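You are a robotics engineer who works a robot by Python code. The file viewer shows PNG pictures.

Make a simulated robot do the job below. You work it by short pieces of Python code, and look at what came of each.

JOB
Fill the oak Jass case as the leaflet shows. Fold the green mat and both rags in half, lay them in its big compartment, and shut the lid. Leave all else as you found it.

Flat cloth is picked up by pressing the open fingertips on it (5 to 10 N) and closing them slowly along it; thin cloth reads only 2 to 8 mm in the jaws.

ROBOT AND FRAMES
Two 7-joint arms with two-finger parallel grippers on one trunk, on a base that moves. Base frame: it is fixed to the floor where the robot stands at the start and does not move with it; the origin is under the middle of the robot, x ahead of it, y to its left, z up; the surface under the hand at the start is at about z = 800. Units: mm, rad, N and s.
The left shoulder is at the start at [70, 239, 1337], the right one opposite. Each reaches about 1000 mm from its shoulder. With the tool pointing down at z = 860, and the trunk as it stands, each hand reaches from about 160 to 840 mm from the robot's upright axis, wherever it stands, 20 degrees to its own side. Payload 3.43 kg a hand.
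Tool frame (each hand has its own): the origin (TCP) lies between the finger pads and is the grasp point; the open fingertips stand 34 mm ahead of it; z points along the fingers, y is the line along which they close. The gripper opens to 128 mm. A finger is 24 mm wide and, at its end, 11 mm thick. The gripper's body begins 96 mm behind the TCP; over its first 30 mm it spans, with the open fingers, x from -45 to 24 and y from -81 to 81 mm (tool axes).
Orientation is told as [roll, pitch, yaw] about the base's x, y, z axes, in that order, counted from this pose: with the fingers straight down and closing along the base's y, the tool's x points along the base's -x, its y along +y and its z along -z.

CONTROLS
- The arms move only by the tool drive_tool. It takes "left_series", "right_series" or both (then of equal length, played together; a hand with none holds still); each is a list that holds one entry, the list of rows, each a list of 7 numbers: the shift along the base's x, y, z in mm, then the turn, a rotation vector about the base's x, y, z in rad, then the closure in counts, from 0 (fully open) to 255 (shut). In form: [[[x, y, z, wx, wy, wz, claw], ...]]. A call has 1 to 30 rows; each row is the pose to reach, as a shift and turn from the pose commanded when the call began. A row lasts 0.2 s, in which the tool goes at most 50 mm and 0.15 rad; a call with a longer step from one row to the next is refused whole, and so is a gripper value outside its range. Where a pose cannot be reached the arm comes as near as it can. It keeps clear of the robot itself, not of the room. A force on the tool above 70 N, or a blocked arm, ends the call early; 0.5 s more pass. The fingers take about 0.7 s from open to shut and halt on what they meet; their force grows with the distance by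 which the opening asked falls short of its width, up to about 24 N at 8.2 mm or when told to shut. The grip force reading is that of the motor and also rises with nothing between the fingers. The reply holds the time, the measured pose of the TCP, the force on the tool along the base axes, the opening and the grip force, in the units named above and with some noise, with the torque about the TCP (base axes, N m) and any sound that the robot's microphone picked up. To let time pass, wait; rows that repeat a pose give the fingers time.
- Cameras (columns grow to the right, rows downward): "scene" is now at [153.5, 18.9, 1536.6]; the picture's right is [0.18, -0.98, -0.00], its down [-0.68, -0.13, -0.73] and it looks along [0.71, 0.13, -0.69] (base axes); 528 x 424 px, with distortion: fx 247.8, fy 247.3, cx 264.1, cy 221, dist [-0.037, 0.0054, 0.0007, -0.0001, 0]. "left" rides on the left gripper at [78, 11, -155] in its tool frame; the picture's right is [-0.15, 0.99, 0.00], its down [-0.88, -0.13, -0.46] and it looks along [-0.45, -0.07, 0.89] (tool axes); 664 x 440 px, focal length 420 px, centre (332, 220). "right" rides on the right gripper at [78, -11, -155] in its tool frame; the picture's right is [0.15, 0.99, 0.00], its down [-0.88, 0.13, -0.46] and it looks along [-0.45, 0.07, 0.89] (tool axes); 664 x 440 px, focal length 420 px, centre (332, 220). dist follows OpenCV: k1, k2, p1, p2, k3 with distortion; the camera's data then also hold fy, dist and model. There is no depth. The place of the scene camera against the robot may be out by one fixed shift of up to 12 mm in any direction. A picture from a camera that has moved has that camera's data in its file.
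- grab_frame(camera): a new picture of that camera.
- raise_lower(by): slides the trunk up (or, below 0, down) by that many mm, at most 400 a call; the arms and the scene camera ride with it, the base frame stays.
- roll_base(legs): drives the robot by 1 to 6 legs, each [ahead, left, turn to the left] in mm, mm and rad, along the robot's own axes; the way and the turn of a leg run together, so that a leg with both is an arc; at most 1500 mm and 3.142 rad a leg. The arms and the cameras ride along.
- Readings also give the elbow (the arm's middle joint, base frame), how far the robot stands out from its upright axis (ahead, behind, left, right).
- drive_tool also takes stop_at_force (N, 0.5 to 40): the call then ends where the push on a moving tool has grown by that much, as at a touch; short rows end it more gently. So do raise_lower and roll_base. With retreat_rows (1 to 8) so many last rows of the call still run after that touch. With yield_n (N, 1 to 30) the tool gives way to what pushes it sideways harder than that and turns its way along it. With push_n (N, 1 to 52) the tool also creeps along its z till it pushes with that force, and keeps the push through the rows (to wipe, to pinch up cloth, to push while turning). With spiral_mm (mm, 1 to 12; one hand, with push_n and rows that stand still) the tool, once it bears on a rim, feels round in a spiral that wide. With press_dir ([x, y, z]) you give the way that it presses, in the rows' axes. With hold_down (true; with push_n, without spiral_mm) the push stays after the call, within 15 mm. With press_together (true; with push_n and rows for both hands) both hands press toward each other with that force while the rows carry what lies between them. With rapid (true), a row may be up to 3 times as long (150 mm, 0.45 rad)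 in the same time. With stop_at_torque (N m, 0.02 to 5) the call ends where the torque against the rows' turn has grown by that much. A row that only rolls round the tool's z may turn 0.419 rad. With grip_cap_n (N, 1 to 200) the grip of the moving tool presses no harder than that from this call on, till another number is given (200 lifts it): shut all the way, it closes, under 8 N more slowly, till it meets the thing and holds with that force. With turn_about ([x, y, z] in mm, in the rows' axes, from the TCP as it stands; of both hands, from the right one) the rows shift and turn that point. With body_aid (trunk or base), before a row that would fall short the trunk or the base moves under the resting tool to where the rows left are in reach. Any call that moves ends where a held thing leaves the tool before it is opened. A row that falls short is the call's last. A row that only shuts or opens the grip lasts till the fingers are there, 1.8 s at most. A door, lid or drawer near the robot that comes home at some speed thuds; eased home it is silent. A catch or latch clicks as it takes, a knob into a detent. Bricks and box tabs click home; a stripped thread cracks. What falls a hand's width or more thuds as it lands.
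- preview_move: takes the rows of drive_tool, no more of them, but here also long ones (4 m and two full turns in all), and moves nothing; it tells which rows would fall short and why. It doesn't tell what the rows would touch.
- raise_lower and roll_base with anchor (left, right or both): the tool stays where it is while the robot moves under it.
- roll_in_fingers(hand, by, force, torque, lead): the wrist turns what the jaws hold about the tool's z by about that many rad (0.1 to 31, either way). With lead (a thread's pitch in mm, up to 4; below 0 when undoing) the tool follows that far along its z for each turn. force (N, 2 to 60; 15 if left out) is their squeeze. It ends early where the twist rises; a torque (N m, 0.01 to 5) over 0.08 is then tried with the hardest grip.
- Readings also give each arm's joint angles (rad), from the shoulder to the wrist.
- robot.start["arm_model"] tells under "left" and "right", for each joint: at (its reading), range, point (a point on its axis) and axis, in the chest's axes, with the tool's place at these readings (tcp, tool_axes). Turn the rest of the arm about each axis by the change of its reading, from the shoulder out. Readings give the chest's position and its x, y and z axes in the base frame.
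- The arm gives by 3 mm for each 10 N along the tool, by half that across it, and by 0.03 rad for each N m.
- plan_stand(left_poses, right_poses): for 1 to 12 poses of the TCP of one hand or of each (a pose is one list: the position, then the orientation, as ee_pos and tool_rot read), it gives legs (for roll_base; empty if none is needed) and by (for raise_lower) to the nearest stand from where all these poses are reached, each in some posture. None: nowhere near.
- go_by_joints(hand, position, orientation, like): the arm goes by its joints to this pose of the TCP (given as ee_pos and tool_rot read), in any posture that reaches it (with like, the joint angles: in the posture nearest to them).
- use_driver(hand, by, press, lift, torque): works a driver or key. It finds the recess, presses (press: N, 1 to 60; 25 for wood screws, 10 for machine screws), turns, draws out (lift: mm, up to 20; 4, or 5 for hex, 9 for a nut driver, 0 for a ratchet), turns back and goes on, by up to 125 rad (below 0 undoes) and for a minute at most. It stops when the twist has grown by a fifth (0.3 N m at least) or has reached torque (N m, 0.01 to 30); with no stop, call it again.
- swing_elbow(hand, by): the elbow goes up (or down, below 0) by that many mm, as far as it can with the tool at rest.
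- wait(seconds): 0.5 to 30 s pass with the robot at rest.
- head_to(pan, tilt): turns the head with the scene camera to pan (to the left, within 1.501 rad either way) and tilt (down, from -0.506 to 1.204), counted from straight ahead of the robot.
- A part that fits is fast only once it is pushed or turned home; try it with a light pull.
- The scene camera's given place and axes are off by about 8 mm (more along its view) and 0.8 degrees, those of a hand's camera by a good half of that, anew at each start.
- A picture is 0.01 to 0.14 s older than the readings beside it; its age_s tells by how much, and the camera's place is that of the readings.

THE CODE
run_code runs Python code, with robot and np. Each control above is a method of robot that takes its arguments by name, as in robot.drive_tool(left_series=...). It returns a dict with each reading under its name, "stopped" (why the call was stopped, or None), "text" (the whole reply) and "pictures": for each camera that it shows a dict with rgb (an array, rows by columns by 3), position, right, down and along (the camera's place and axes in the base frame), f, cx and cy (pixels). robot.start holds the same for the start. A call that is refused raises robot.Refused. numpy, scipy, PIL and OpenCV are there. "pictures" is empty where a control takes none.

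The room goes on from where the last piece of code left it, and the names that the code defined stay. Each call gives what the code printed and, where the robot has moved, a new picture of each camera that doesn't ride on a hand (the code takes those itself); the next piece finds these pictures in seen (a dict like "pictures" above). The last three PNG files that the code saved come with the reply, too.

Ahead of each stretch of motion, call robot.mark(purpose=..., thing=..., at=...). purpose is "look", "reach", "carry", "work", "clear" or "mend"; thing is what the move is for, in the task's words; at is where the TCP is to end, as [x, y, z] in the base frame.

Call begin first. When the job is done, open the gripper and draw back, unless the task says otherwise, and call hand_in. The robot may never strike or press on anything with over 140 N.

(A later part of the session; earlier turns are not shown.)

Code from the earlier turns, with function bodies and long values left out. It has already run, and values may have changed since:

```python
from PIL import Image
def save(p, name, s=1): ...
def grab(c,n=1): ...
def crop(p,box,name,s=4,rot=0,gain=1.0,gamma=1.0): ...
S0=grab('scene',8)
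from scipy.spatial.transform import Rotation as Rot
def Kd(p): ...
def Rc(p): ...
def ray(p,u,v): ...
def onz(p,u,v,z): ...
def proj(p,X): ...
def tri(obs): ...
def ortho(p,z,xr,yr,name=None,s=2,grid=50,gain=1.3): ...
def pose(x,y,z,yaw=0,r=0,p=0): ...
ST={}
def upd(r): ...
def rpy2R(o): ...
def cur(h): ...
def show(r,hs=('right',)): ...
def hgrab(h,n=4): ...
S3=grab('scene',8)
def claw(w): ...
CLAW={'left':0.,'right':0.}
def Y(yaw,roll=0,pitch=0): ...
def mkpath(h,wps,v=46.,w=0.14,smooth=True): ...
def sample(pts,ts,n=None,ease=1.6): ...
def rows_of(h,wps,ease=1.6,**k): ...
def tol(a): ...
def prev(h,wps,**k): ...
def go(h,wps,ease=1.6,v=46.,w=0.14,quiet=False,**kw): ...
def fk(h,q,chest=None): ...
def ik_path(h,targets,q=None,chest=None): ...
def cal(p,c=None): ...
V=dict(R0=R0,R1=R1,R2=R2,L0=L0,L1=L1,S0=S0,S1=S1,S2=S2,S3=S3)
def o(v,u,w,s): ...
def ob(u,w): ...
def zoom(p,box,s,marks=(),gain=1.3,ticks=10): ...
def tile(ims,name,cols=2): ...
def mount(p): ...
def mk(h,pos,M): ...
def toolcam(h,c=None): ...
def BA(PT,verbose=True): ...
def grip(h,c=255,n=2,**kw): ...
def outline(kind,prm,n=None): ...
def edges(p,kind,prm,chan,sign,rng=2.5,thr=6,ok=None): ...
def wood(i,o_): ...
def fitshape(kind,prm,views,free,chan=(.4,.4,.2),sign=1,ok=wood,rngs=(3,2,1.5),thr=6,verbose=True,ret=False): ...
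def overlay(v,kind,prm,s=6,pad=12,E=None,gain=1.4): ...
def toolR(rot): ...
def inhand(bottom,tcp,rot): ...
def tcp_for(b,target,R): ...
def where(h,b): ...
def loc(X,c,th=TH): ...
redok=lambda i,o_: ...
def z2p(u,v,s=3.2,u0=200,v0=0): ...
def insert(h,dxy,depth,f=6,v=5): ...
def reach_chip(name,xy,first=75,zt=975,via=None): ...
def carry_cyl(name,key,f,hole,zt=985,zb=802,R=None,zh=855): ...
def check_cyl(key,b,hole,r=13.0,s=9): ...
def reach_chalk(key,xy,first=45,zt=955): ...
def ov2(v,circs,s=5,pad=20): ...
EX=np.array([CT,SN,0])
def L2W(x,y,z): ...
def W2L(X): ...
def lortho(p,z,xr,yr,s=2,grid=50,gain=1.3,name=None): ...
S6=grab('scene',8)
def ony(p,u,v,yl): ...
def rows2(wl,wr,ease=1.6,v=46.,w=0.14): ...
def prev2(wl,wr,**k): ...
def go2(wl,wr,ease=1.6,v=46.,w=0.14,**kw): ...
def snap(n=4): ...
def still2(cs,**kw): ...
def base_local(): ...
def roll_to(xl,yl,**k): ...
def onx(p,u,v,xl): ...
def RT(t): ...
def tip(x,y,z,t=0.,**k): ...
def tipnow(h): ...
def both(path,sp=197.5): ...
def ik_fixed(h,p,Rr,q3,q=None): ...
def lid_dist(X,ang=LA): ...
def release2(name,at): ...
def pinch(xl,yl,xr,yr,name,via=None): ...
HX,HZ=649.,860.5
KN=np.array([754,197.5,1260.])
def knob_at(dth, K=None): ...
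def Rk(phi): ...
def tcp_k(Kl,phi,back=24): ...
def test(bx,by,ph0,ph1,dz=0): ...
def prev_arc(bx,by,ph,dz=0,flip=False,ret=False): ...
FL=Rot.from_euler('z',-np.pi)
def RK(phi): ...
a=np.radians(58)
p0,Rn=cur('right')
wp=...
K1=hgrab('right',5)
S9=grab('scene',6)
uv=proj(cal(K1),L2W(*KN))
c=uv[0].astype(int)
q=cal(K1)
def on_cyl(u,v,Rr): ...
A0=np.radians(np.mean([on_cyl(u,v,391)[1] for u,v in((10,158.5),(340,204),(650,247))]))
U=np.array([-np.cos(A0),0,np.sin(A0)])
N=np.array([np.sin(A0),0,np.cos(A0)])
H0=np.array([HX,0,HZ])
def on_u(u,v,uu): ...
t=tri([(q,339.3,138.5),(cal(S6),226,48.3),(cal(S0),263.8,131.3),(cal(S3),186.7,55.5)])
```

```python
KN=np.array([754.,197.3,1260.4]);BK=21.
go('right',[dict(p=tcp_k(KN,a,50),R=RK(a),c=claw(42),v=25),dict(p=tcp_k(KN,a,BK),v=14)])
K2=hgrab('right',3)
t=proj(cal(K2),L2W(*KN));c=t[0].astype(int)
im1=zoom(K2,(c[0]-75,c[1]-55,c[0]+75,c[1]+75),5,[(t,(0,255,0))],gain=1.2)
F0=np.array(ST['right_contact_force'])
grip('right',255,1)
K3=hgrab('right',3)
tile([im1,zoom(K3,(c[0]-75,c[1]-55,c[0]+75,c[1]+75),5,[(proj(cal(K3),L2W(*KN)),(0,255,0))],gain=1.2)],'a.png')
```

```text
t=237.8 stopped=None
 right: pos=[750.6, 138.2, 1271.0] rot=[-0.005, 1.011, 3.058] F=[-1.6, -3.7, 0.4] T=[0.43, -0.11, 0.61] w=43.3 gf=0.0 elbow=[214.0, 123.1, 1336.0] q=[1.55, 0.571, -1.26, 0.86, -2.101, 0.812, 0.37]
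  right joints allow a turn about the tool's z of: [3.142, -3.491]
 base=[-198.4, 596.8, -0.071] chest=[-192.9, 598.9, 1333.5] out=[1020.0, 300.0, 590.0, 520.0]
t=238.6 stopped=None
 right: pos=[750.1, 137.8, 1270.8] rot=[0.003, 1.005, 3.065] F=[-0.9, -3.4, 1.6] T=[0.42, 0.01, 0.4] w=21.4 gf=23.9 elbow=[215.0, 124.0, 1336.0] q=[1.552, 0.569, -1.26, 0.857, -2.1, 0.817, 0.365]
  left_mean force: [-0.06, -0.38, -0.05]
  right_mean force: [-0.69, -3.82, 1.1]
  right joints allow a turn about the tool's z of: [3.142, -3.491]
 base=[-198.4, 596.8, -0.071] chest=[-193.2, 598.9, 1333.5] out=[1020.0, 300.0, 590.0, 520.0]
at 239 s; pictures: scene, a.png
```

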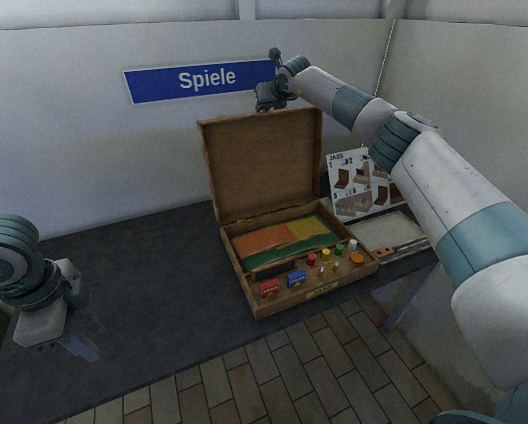

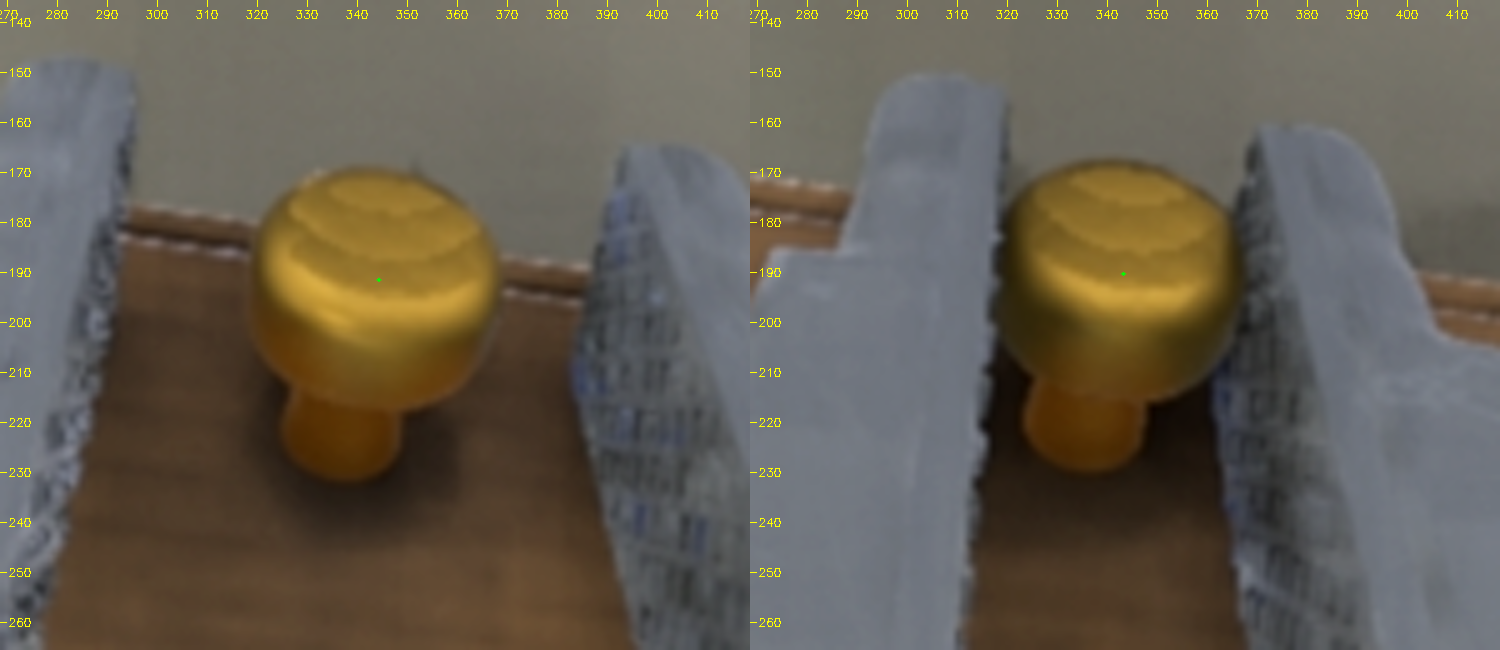

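```python
def phi_of(d): return np.radians(np.interp(d,[0,50,100],[58,46,40]))
def arc_rows(d0,d1,n,ramp=(3,3)):
    w=np.ones(n)
    for i in range(ramp[0]): w[i]=(i+1)/(ramp[0]+1)
    for i in range(ramp[1]): w[-1-i]=(i+1)/(ramp[1]+1)
    ds=d0+(d1-d0)*np.cumsum(w)/w.sum()
    P0=tcp_k(knob_at(np.radians(d0)),phi_of(d0),BK);Ra=RK(phi_of(d0))
    return np.array([[*(tcp_k(knob_at(np.radians(d)),phi_of(d),BK)-P0),*(RK(phi_of(d))*Ra.inv()).as_rotvec(),255.] for d in ds])
def kstate():
    K=W2L(np.array(ST['right_ee_pos'])+BK*toolR(ST['right_tool_rot'])[:,2]);d=K[[0,2]]-[HX,HZ]
    ang=np.degrees(np.arctan2(d[1],-d[0]));F=W2L(ST['right_contact_force']);u=d/np.linalg.norm(d)
    print('knob',K.round(1),'R',np.linalg.norm(d).round(1),'lid angle',round(ang-4.7,1),'Frad',(F[[0,2]]@u).round(1),'Ftan(open+)',(F[[0,2]]@[u[1],-u[0]]).round(1),'Fy',F[1].round(1))
kstate()
rows=arc_rows(0,45,18)
print(robot.preview_move(right_series=tol(arc_rows(0,100,30)))['text'])
robot.mark(purpose="work",thing="lid",at=tcp_k(knob_at(np.radians(100)),phi_of(100),BK).round().tolist())
show(robot.drive_tool(right_series=tol(rows)));kstate()
K4=hgrab('right',2);Image.fromarray(zoom(K4,(c[0]-100,c[1]-80,c[0]+100,c[1]+90),4,[(t,(0,255,0))],gain=1.2)).save('a.png')
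```

```text
knob [ 754.4  197.3 1259.5] R 412.7 lid angle 100.1 Frad 1.4 Ftan(open+) -1.0 Fy -3.5
every row is in reach
t=242.6 stopped=None
 right: pos=[440.3, 163.0, 1229.7] rot=[-0.002, 0.829, 3.058] F=[2.9, -1.2, -3.1] T=[0.35, -0.09, 0.35] w=21.4 gf=23.8 elbow=[14.0, -43.0, 1324.0] q=[1.496, 1.187, -1.293, 2.086, -2.155, 1.251, 0.956]
  right joints allow a turn about the tool's z of: [2.094, -4.014]
 base=[-198.4, 596.8, -0.071] chest=[-193.2, 598.2, 1328.9] out=[700.0, 300.0, 590.0, 700.0]
knob [ 441.3  197.7 1215.5] R 411.3 lid angle 55.0 Frad -4.2 Ftan(open+) 1.0 Fy -1.0
at 243 s; pictures: scene, a.png
```

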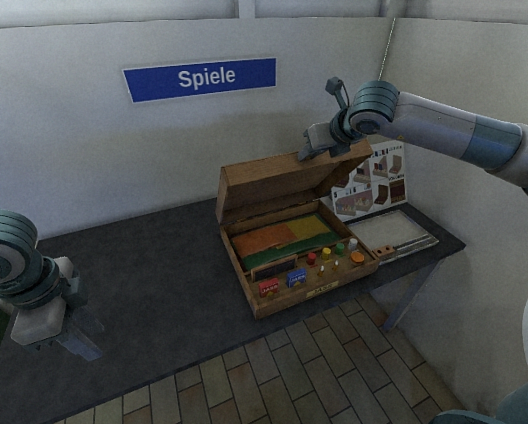

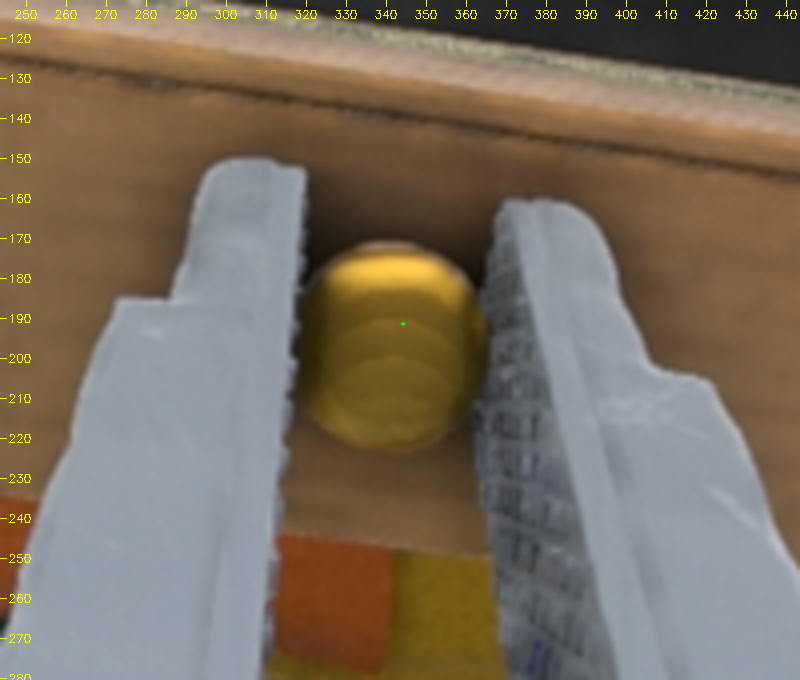

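```python
rows=arc_rows(45,95,21,(3,5))
show(robot.drive_tool(right_series=tol(rows)));kstate()
K5=hgrab('right',2);tile([zoom(K5,(c[0]-100,c[1]-80,c[0]+100,c[1]+90),4,[(t,(0,255,0))],gain=1.2),zoom(K5,(0,0,664,440),1.3,ticks=0)],'a.png')
```

```text
t=247.4 stopped=None
 right: pos=[245.7, 178.9, 945.5] rot=[0.005, 0.721, 3.07] F=[8.6, -1.6, -2.6] T=[0.44, -0.27, 0.37] w=21.4 gf=24.2 elbow=[-131.0, -54.0, 1205.0] q=[0.171, 1.306, -0.773, 2.388, -2.889, 1.066, 1.25]
  right joints allow a turn about the tool's z of: [3.491, -4.189]
 base=[-198.4, 596.8, -0.071] chest=[-193.5, 598.3, 1332.8] out=[530.0, 300.0, 590.0, 730.0]
knob [244.5 198.  929.7] R 410.4 lid angle 5.0 Frad -9.0 Ftan(open+) -1.1 Fy -0.9
at 247 s; pictures: scene, a.png
```

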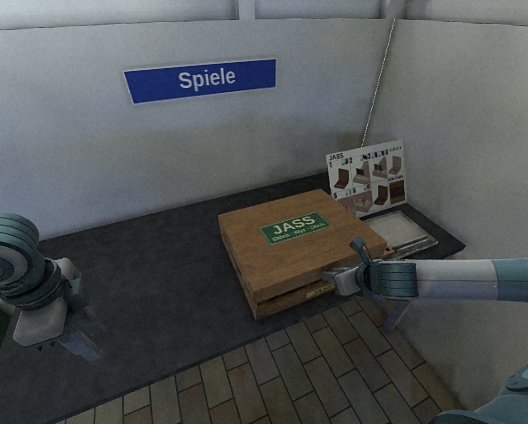

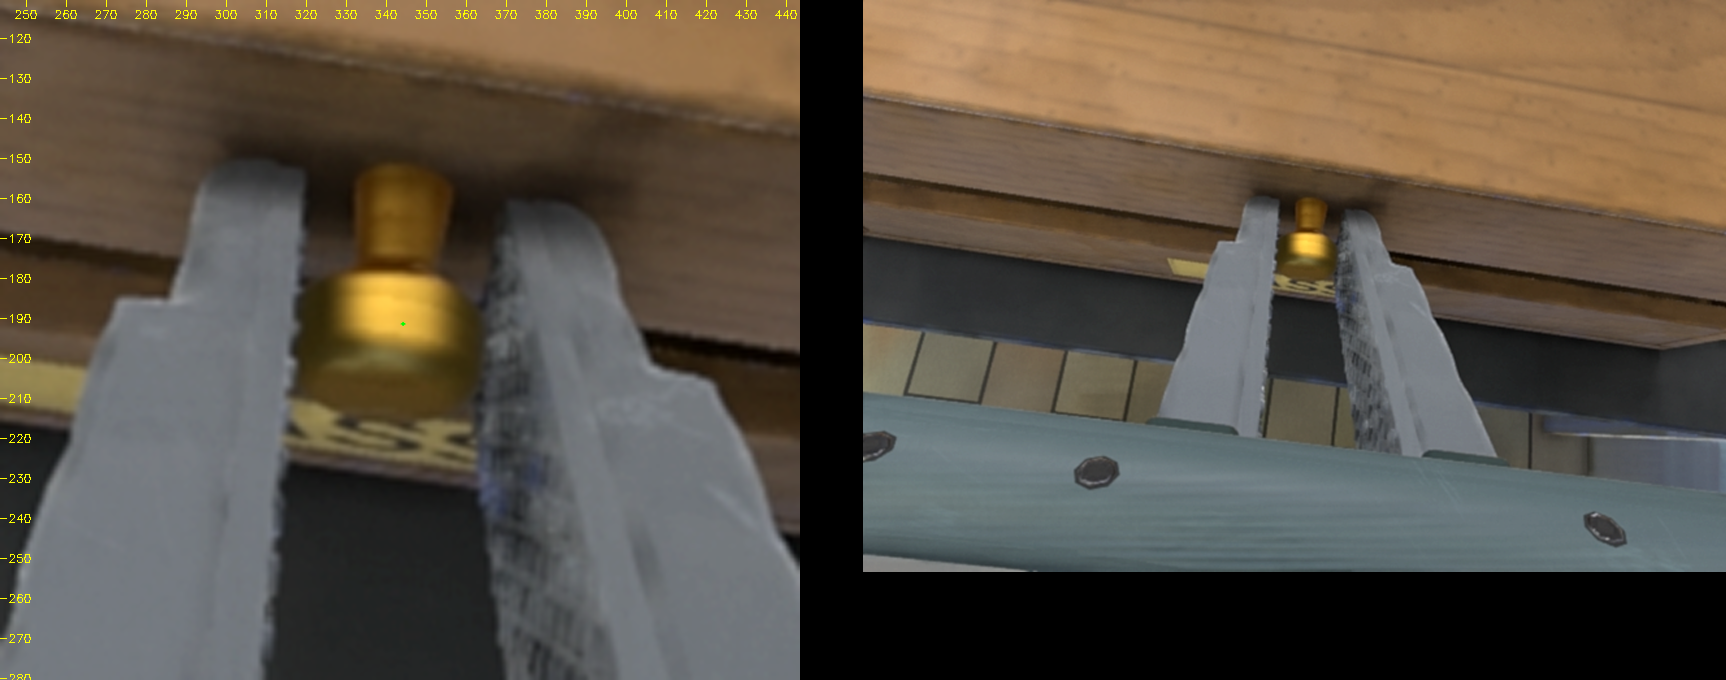

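```python
def last_rows(dphi,n=11,d1=101.0):
    P0=tcp_k(knob_at(np.radians(95)),phi_of(95),BK);Ra=RK(phi_of(95));rows=[]
    for i in range(1,n+1):
        f=i/n;ph=phi_of(95)-np.radians(dphi)*f
        rows.append([*(tcp_k(knob_at(np.radians(95+(d1-95)*f)),ph,BK)-P0+EX*2*min(1,3*f)),*(RK(ph)*Ra.inv()).as_rotvec(),255.])
    return np.array(rows)
for dphi in(0,3,6,10): print(dphi,robot.preview_move(right_series=tol(last_rows(dphi)))['text'])
```

```text
0 every row is in reach
3 every row is in reach
6 every row is in reach
10 every row is in reach
at 247 s; pictures: scene
```

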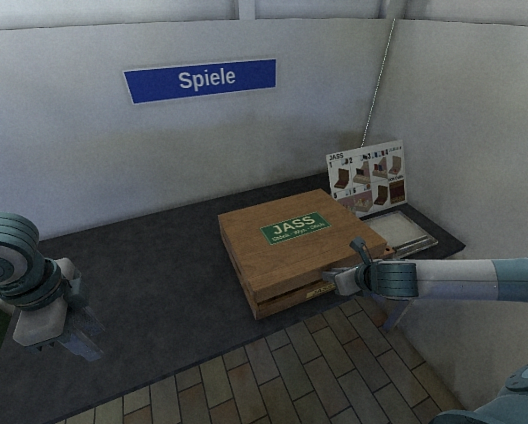

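```python
show(robot.drive_tool(right_series=tol(last_rows(4)),stop_at_force=9));kstate()
K6=hgrab('right',3);S10=grab('scene',6);S10['hand']='scene'
tile([zoom(K6,(0,0,664,440),1.3,ticks=0),zoom(S10,(205,180,405,330),4,ticks=0,gain=1.7)],'a.png')
```

```text
t=250.4 stopped=stopped in row 11 (right hand): the force on the tool changed by as much as was asked; the commanded pose now lies on the row's line, as far along as the tool got
 right: pos=[242.5, 179.0, 911.0] rot=[0.002, 0.651, 3.067] F=[2.6, -0.1, -3.0] T=[0.37, -0.23, 0.31] w=21.4 gf=23.9 elbow=[-128.0, -47.0, 1186.0] q=[0.169, 1.26, -0.791, 2.321, -2.838, 1.058, 1.192]
  right joints allow a turn about the tool's z of: [3.491, -4.189]
  stopped in row 11 (right hand): the force on the tool changed by as much as was asked; the commanded pose now lies on the row's line, as far along as the tool got
 base=[-198.4, 596.9, -0.071] chest=[-194.6, 598.5, 1332.6] out=[530.0, 300.0, 590.0, 720.0]
knob [240.1 197.8 894.3] R 410.2 lid angle 0.0 Frad -2.8 Ftan(open+) -2.8 Fy 0.1
at 250 s; pictures: scene, a.png
```

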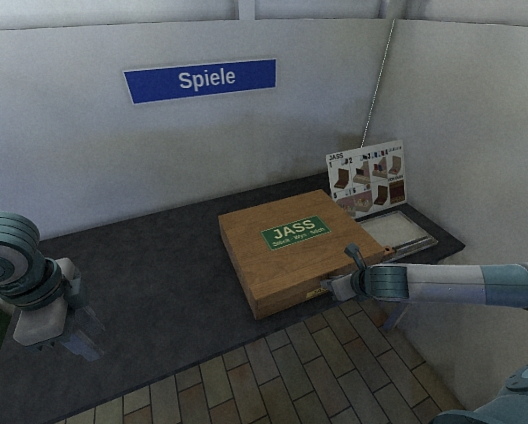

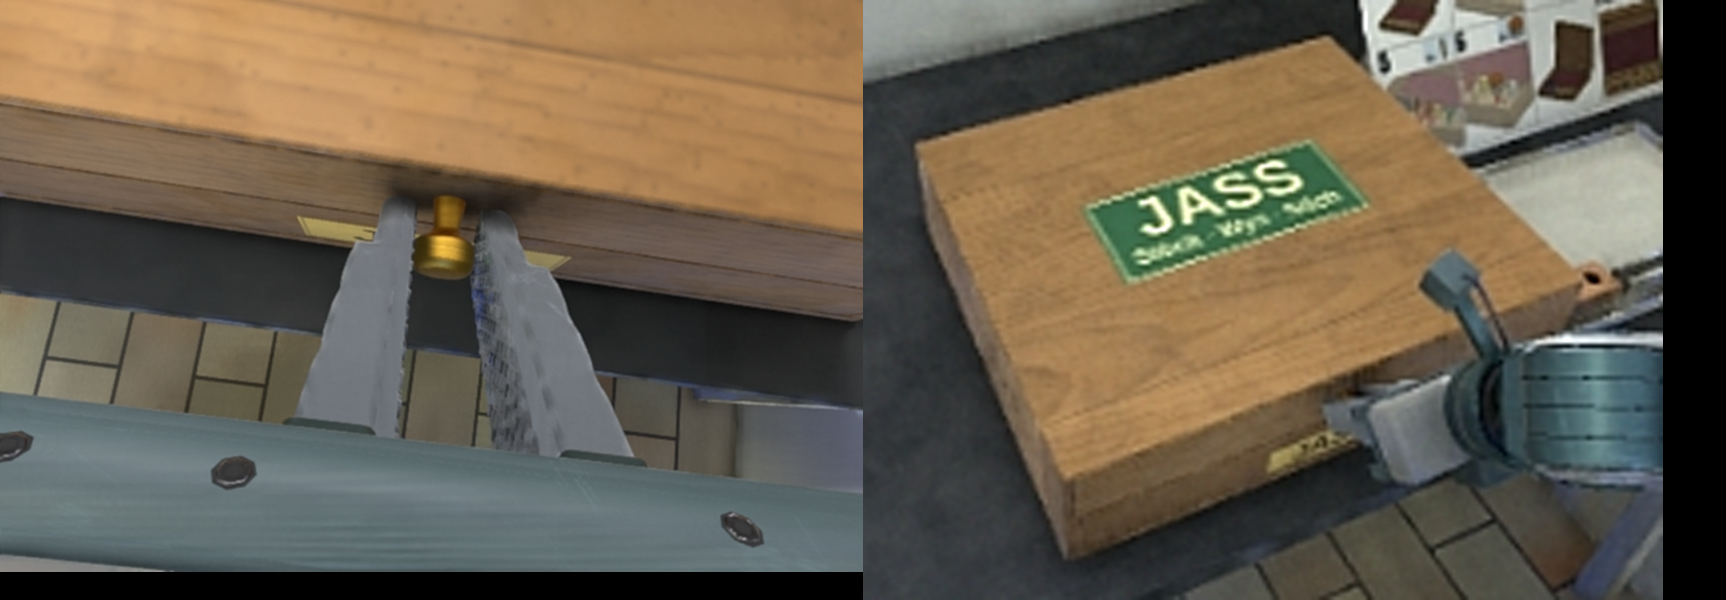

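```python
p0,Rn=cur('right');zt=toolR(ST['right_tool_rot'])[:,2]
end=L2W(215,130,1040)
wr=[dict(p=p0-35*zt+[0,0,12],v=20),dict(p=end,R=RK(np.radians(10)),c=0.,v=32)]
wl=[dict(n=1),dict(c=0.,n=3)]
CL=dict(CLAW);CLAW['right']=claw(44)
a_,b_=rows2(wl,wr);txt=robot.preview_move(left_series=tol(a_),right_series=tol(b_))['text'];print(txt);CLAW.update(CL)
if 'every row' in txt:
    robot.mark(purpose="clear",thing="lid",at=end.round().tolist())
    grip('right',claw(44),1)
    go2(wl,wr)
    S11=grab('scene',8);S11['hand']='scene';K7=hgrab('right',3)
    tile([zoom(S11,(195,130,475,335),4,ticks=0,gain=1.7)],'a.png',1);crop(K7,(0,0,664,440),'b.png',1.6)
```

```text
every row is in reach
t=252.3 stopped=None
 right: pos=[242.8, 178.9, 910.9] rot=[0.0, 0.649, 3.067] F=[-1.9, -2.5, -0.1] T=[0.42, -0.16, 0.29] w=44.5 gf=0.0 elbow=[-128.0, -47.0, 1185.0] q=[0.173, 1.257, -0.792, 2.318, -2.831, 1.058, 1.189]
  left_mean force: [-0.34, -0.28, -0.41]
  right_mean force: [-1.06, -2.39, -0.36]
  right joints allow a turn about the tool's z of: [3.491, -4.189]
 base=[-198.4, 596.8, -0.071] chest=[-195.4, 598.3, 1332.8] out=[530.0, 300.0, 590.0, 720.0]
t=254.5 stopped=None
 left: pos=[275.0, 747.7, 1079.6] rot=[0.002, 0.0, -1.656] F=[-0.2, -0.5, 0.0] T=[0.09, -0.04, 0.0] w=127.9 gf=0.1 elbow=[237.0, 1083.0, 1355.0] q=[1.653, 0.77, -1.724, 2.267, 1.548, -1.459, -0.089]
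 right: pos=[223.1, 112.3, 1040.3] rot=[0.003, 0.169, 3.06] F=[-0.3, -1.1, -0.8] T=[0.21, -0.07, 0.02] w=127.9 gf=0.0 elbow=[-104.0, -66.0, 1264.0] q=[0.559, 1.386, -0.627, 2.217, -1.854, 1.494, 0.756]
  left joints allow a turn about the tool's z of: [2.793, -2.967]
  right joints allow a turn about the tool's z of: [2.269, -3.665]
 base=[-198.4, 596.8, -0.071] chest=[-195.3, 598.1, 1332.8] out=[540.0, 300.0, 590.0, 740.0]
at 255 s; pictures: scene, a.png, b.png
```

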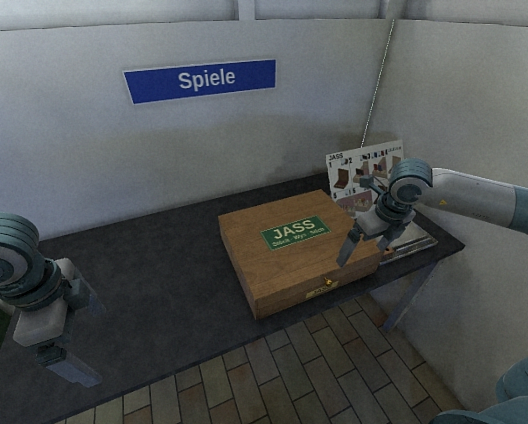

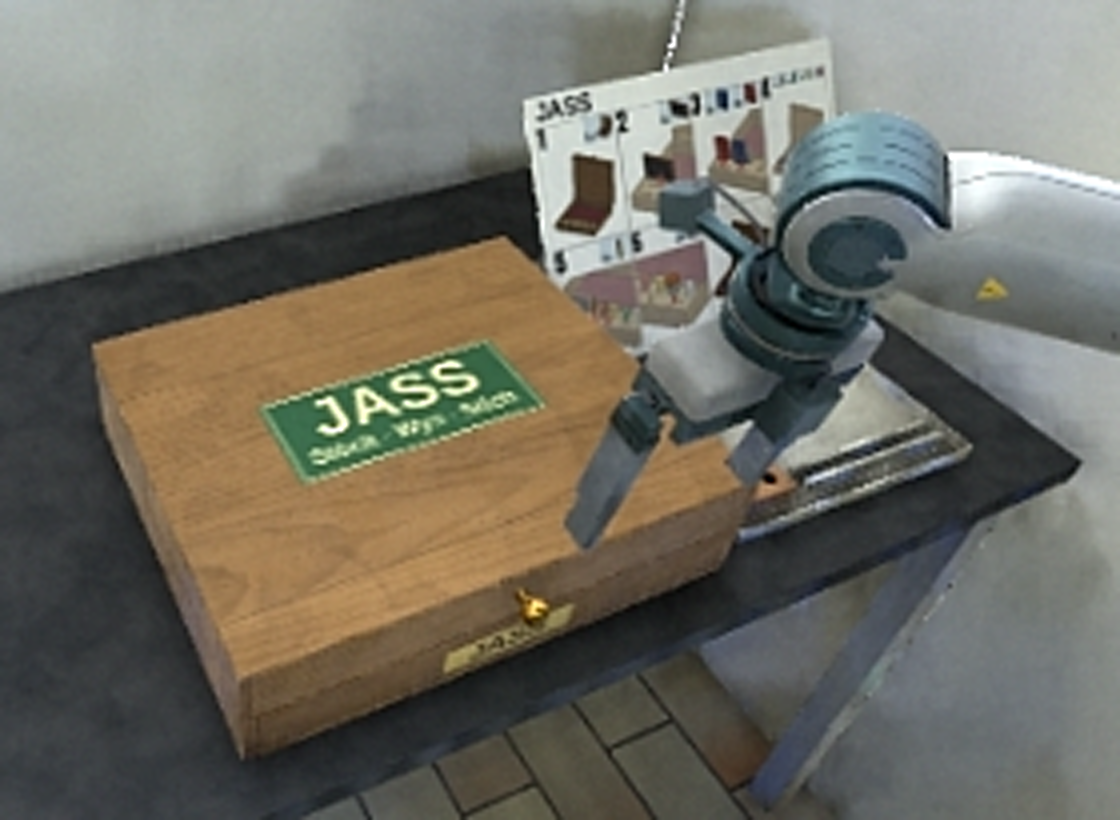

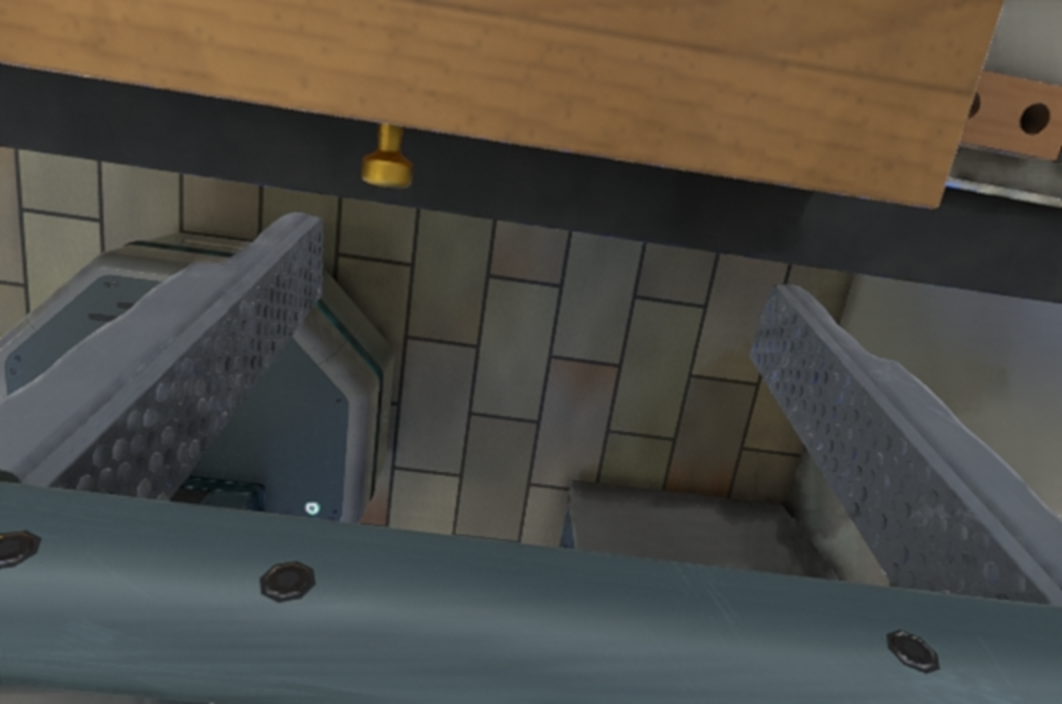

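Request:
hand_in()

```text
Handed in.
```

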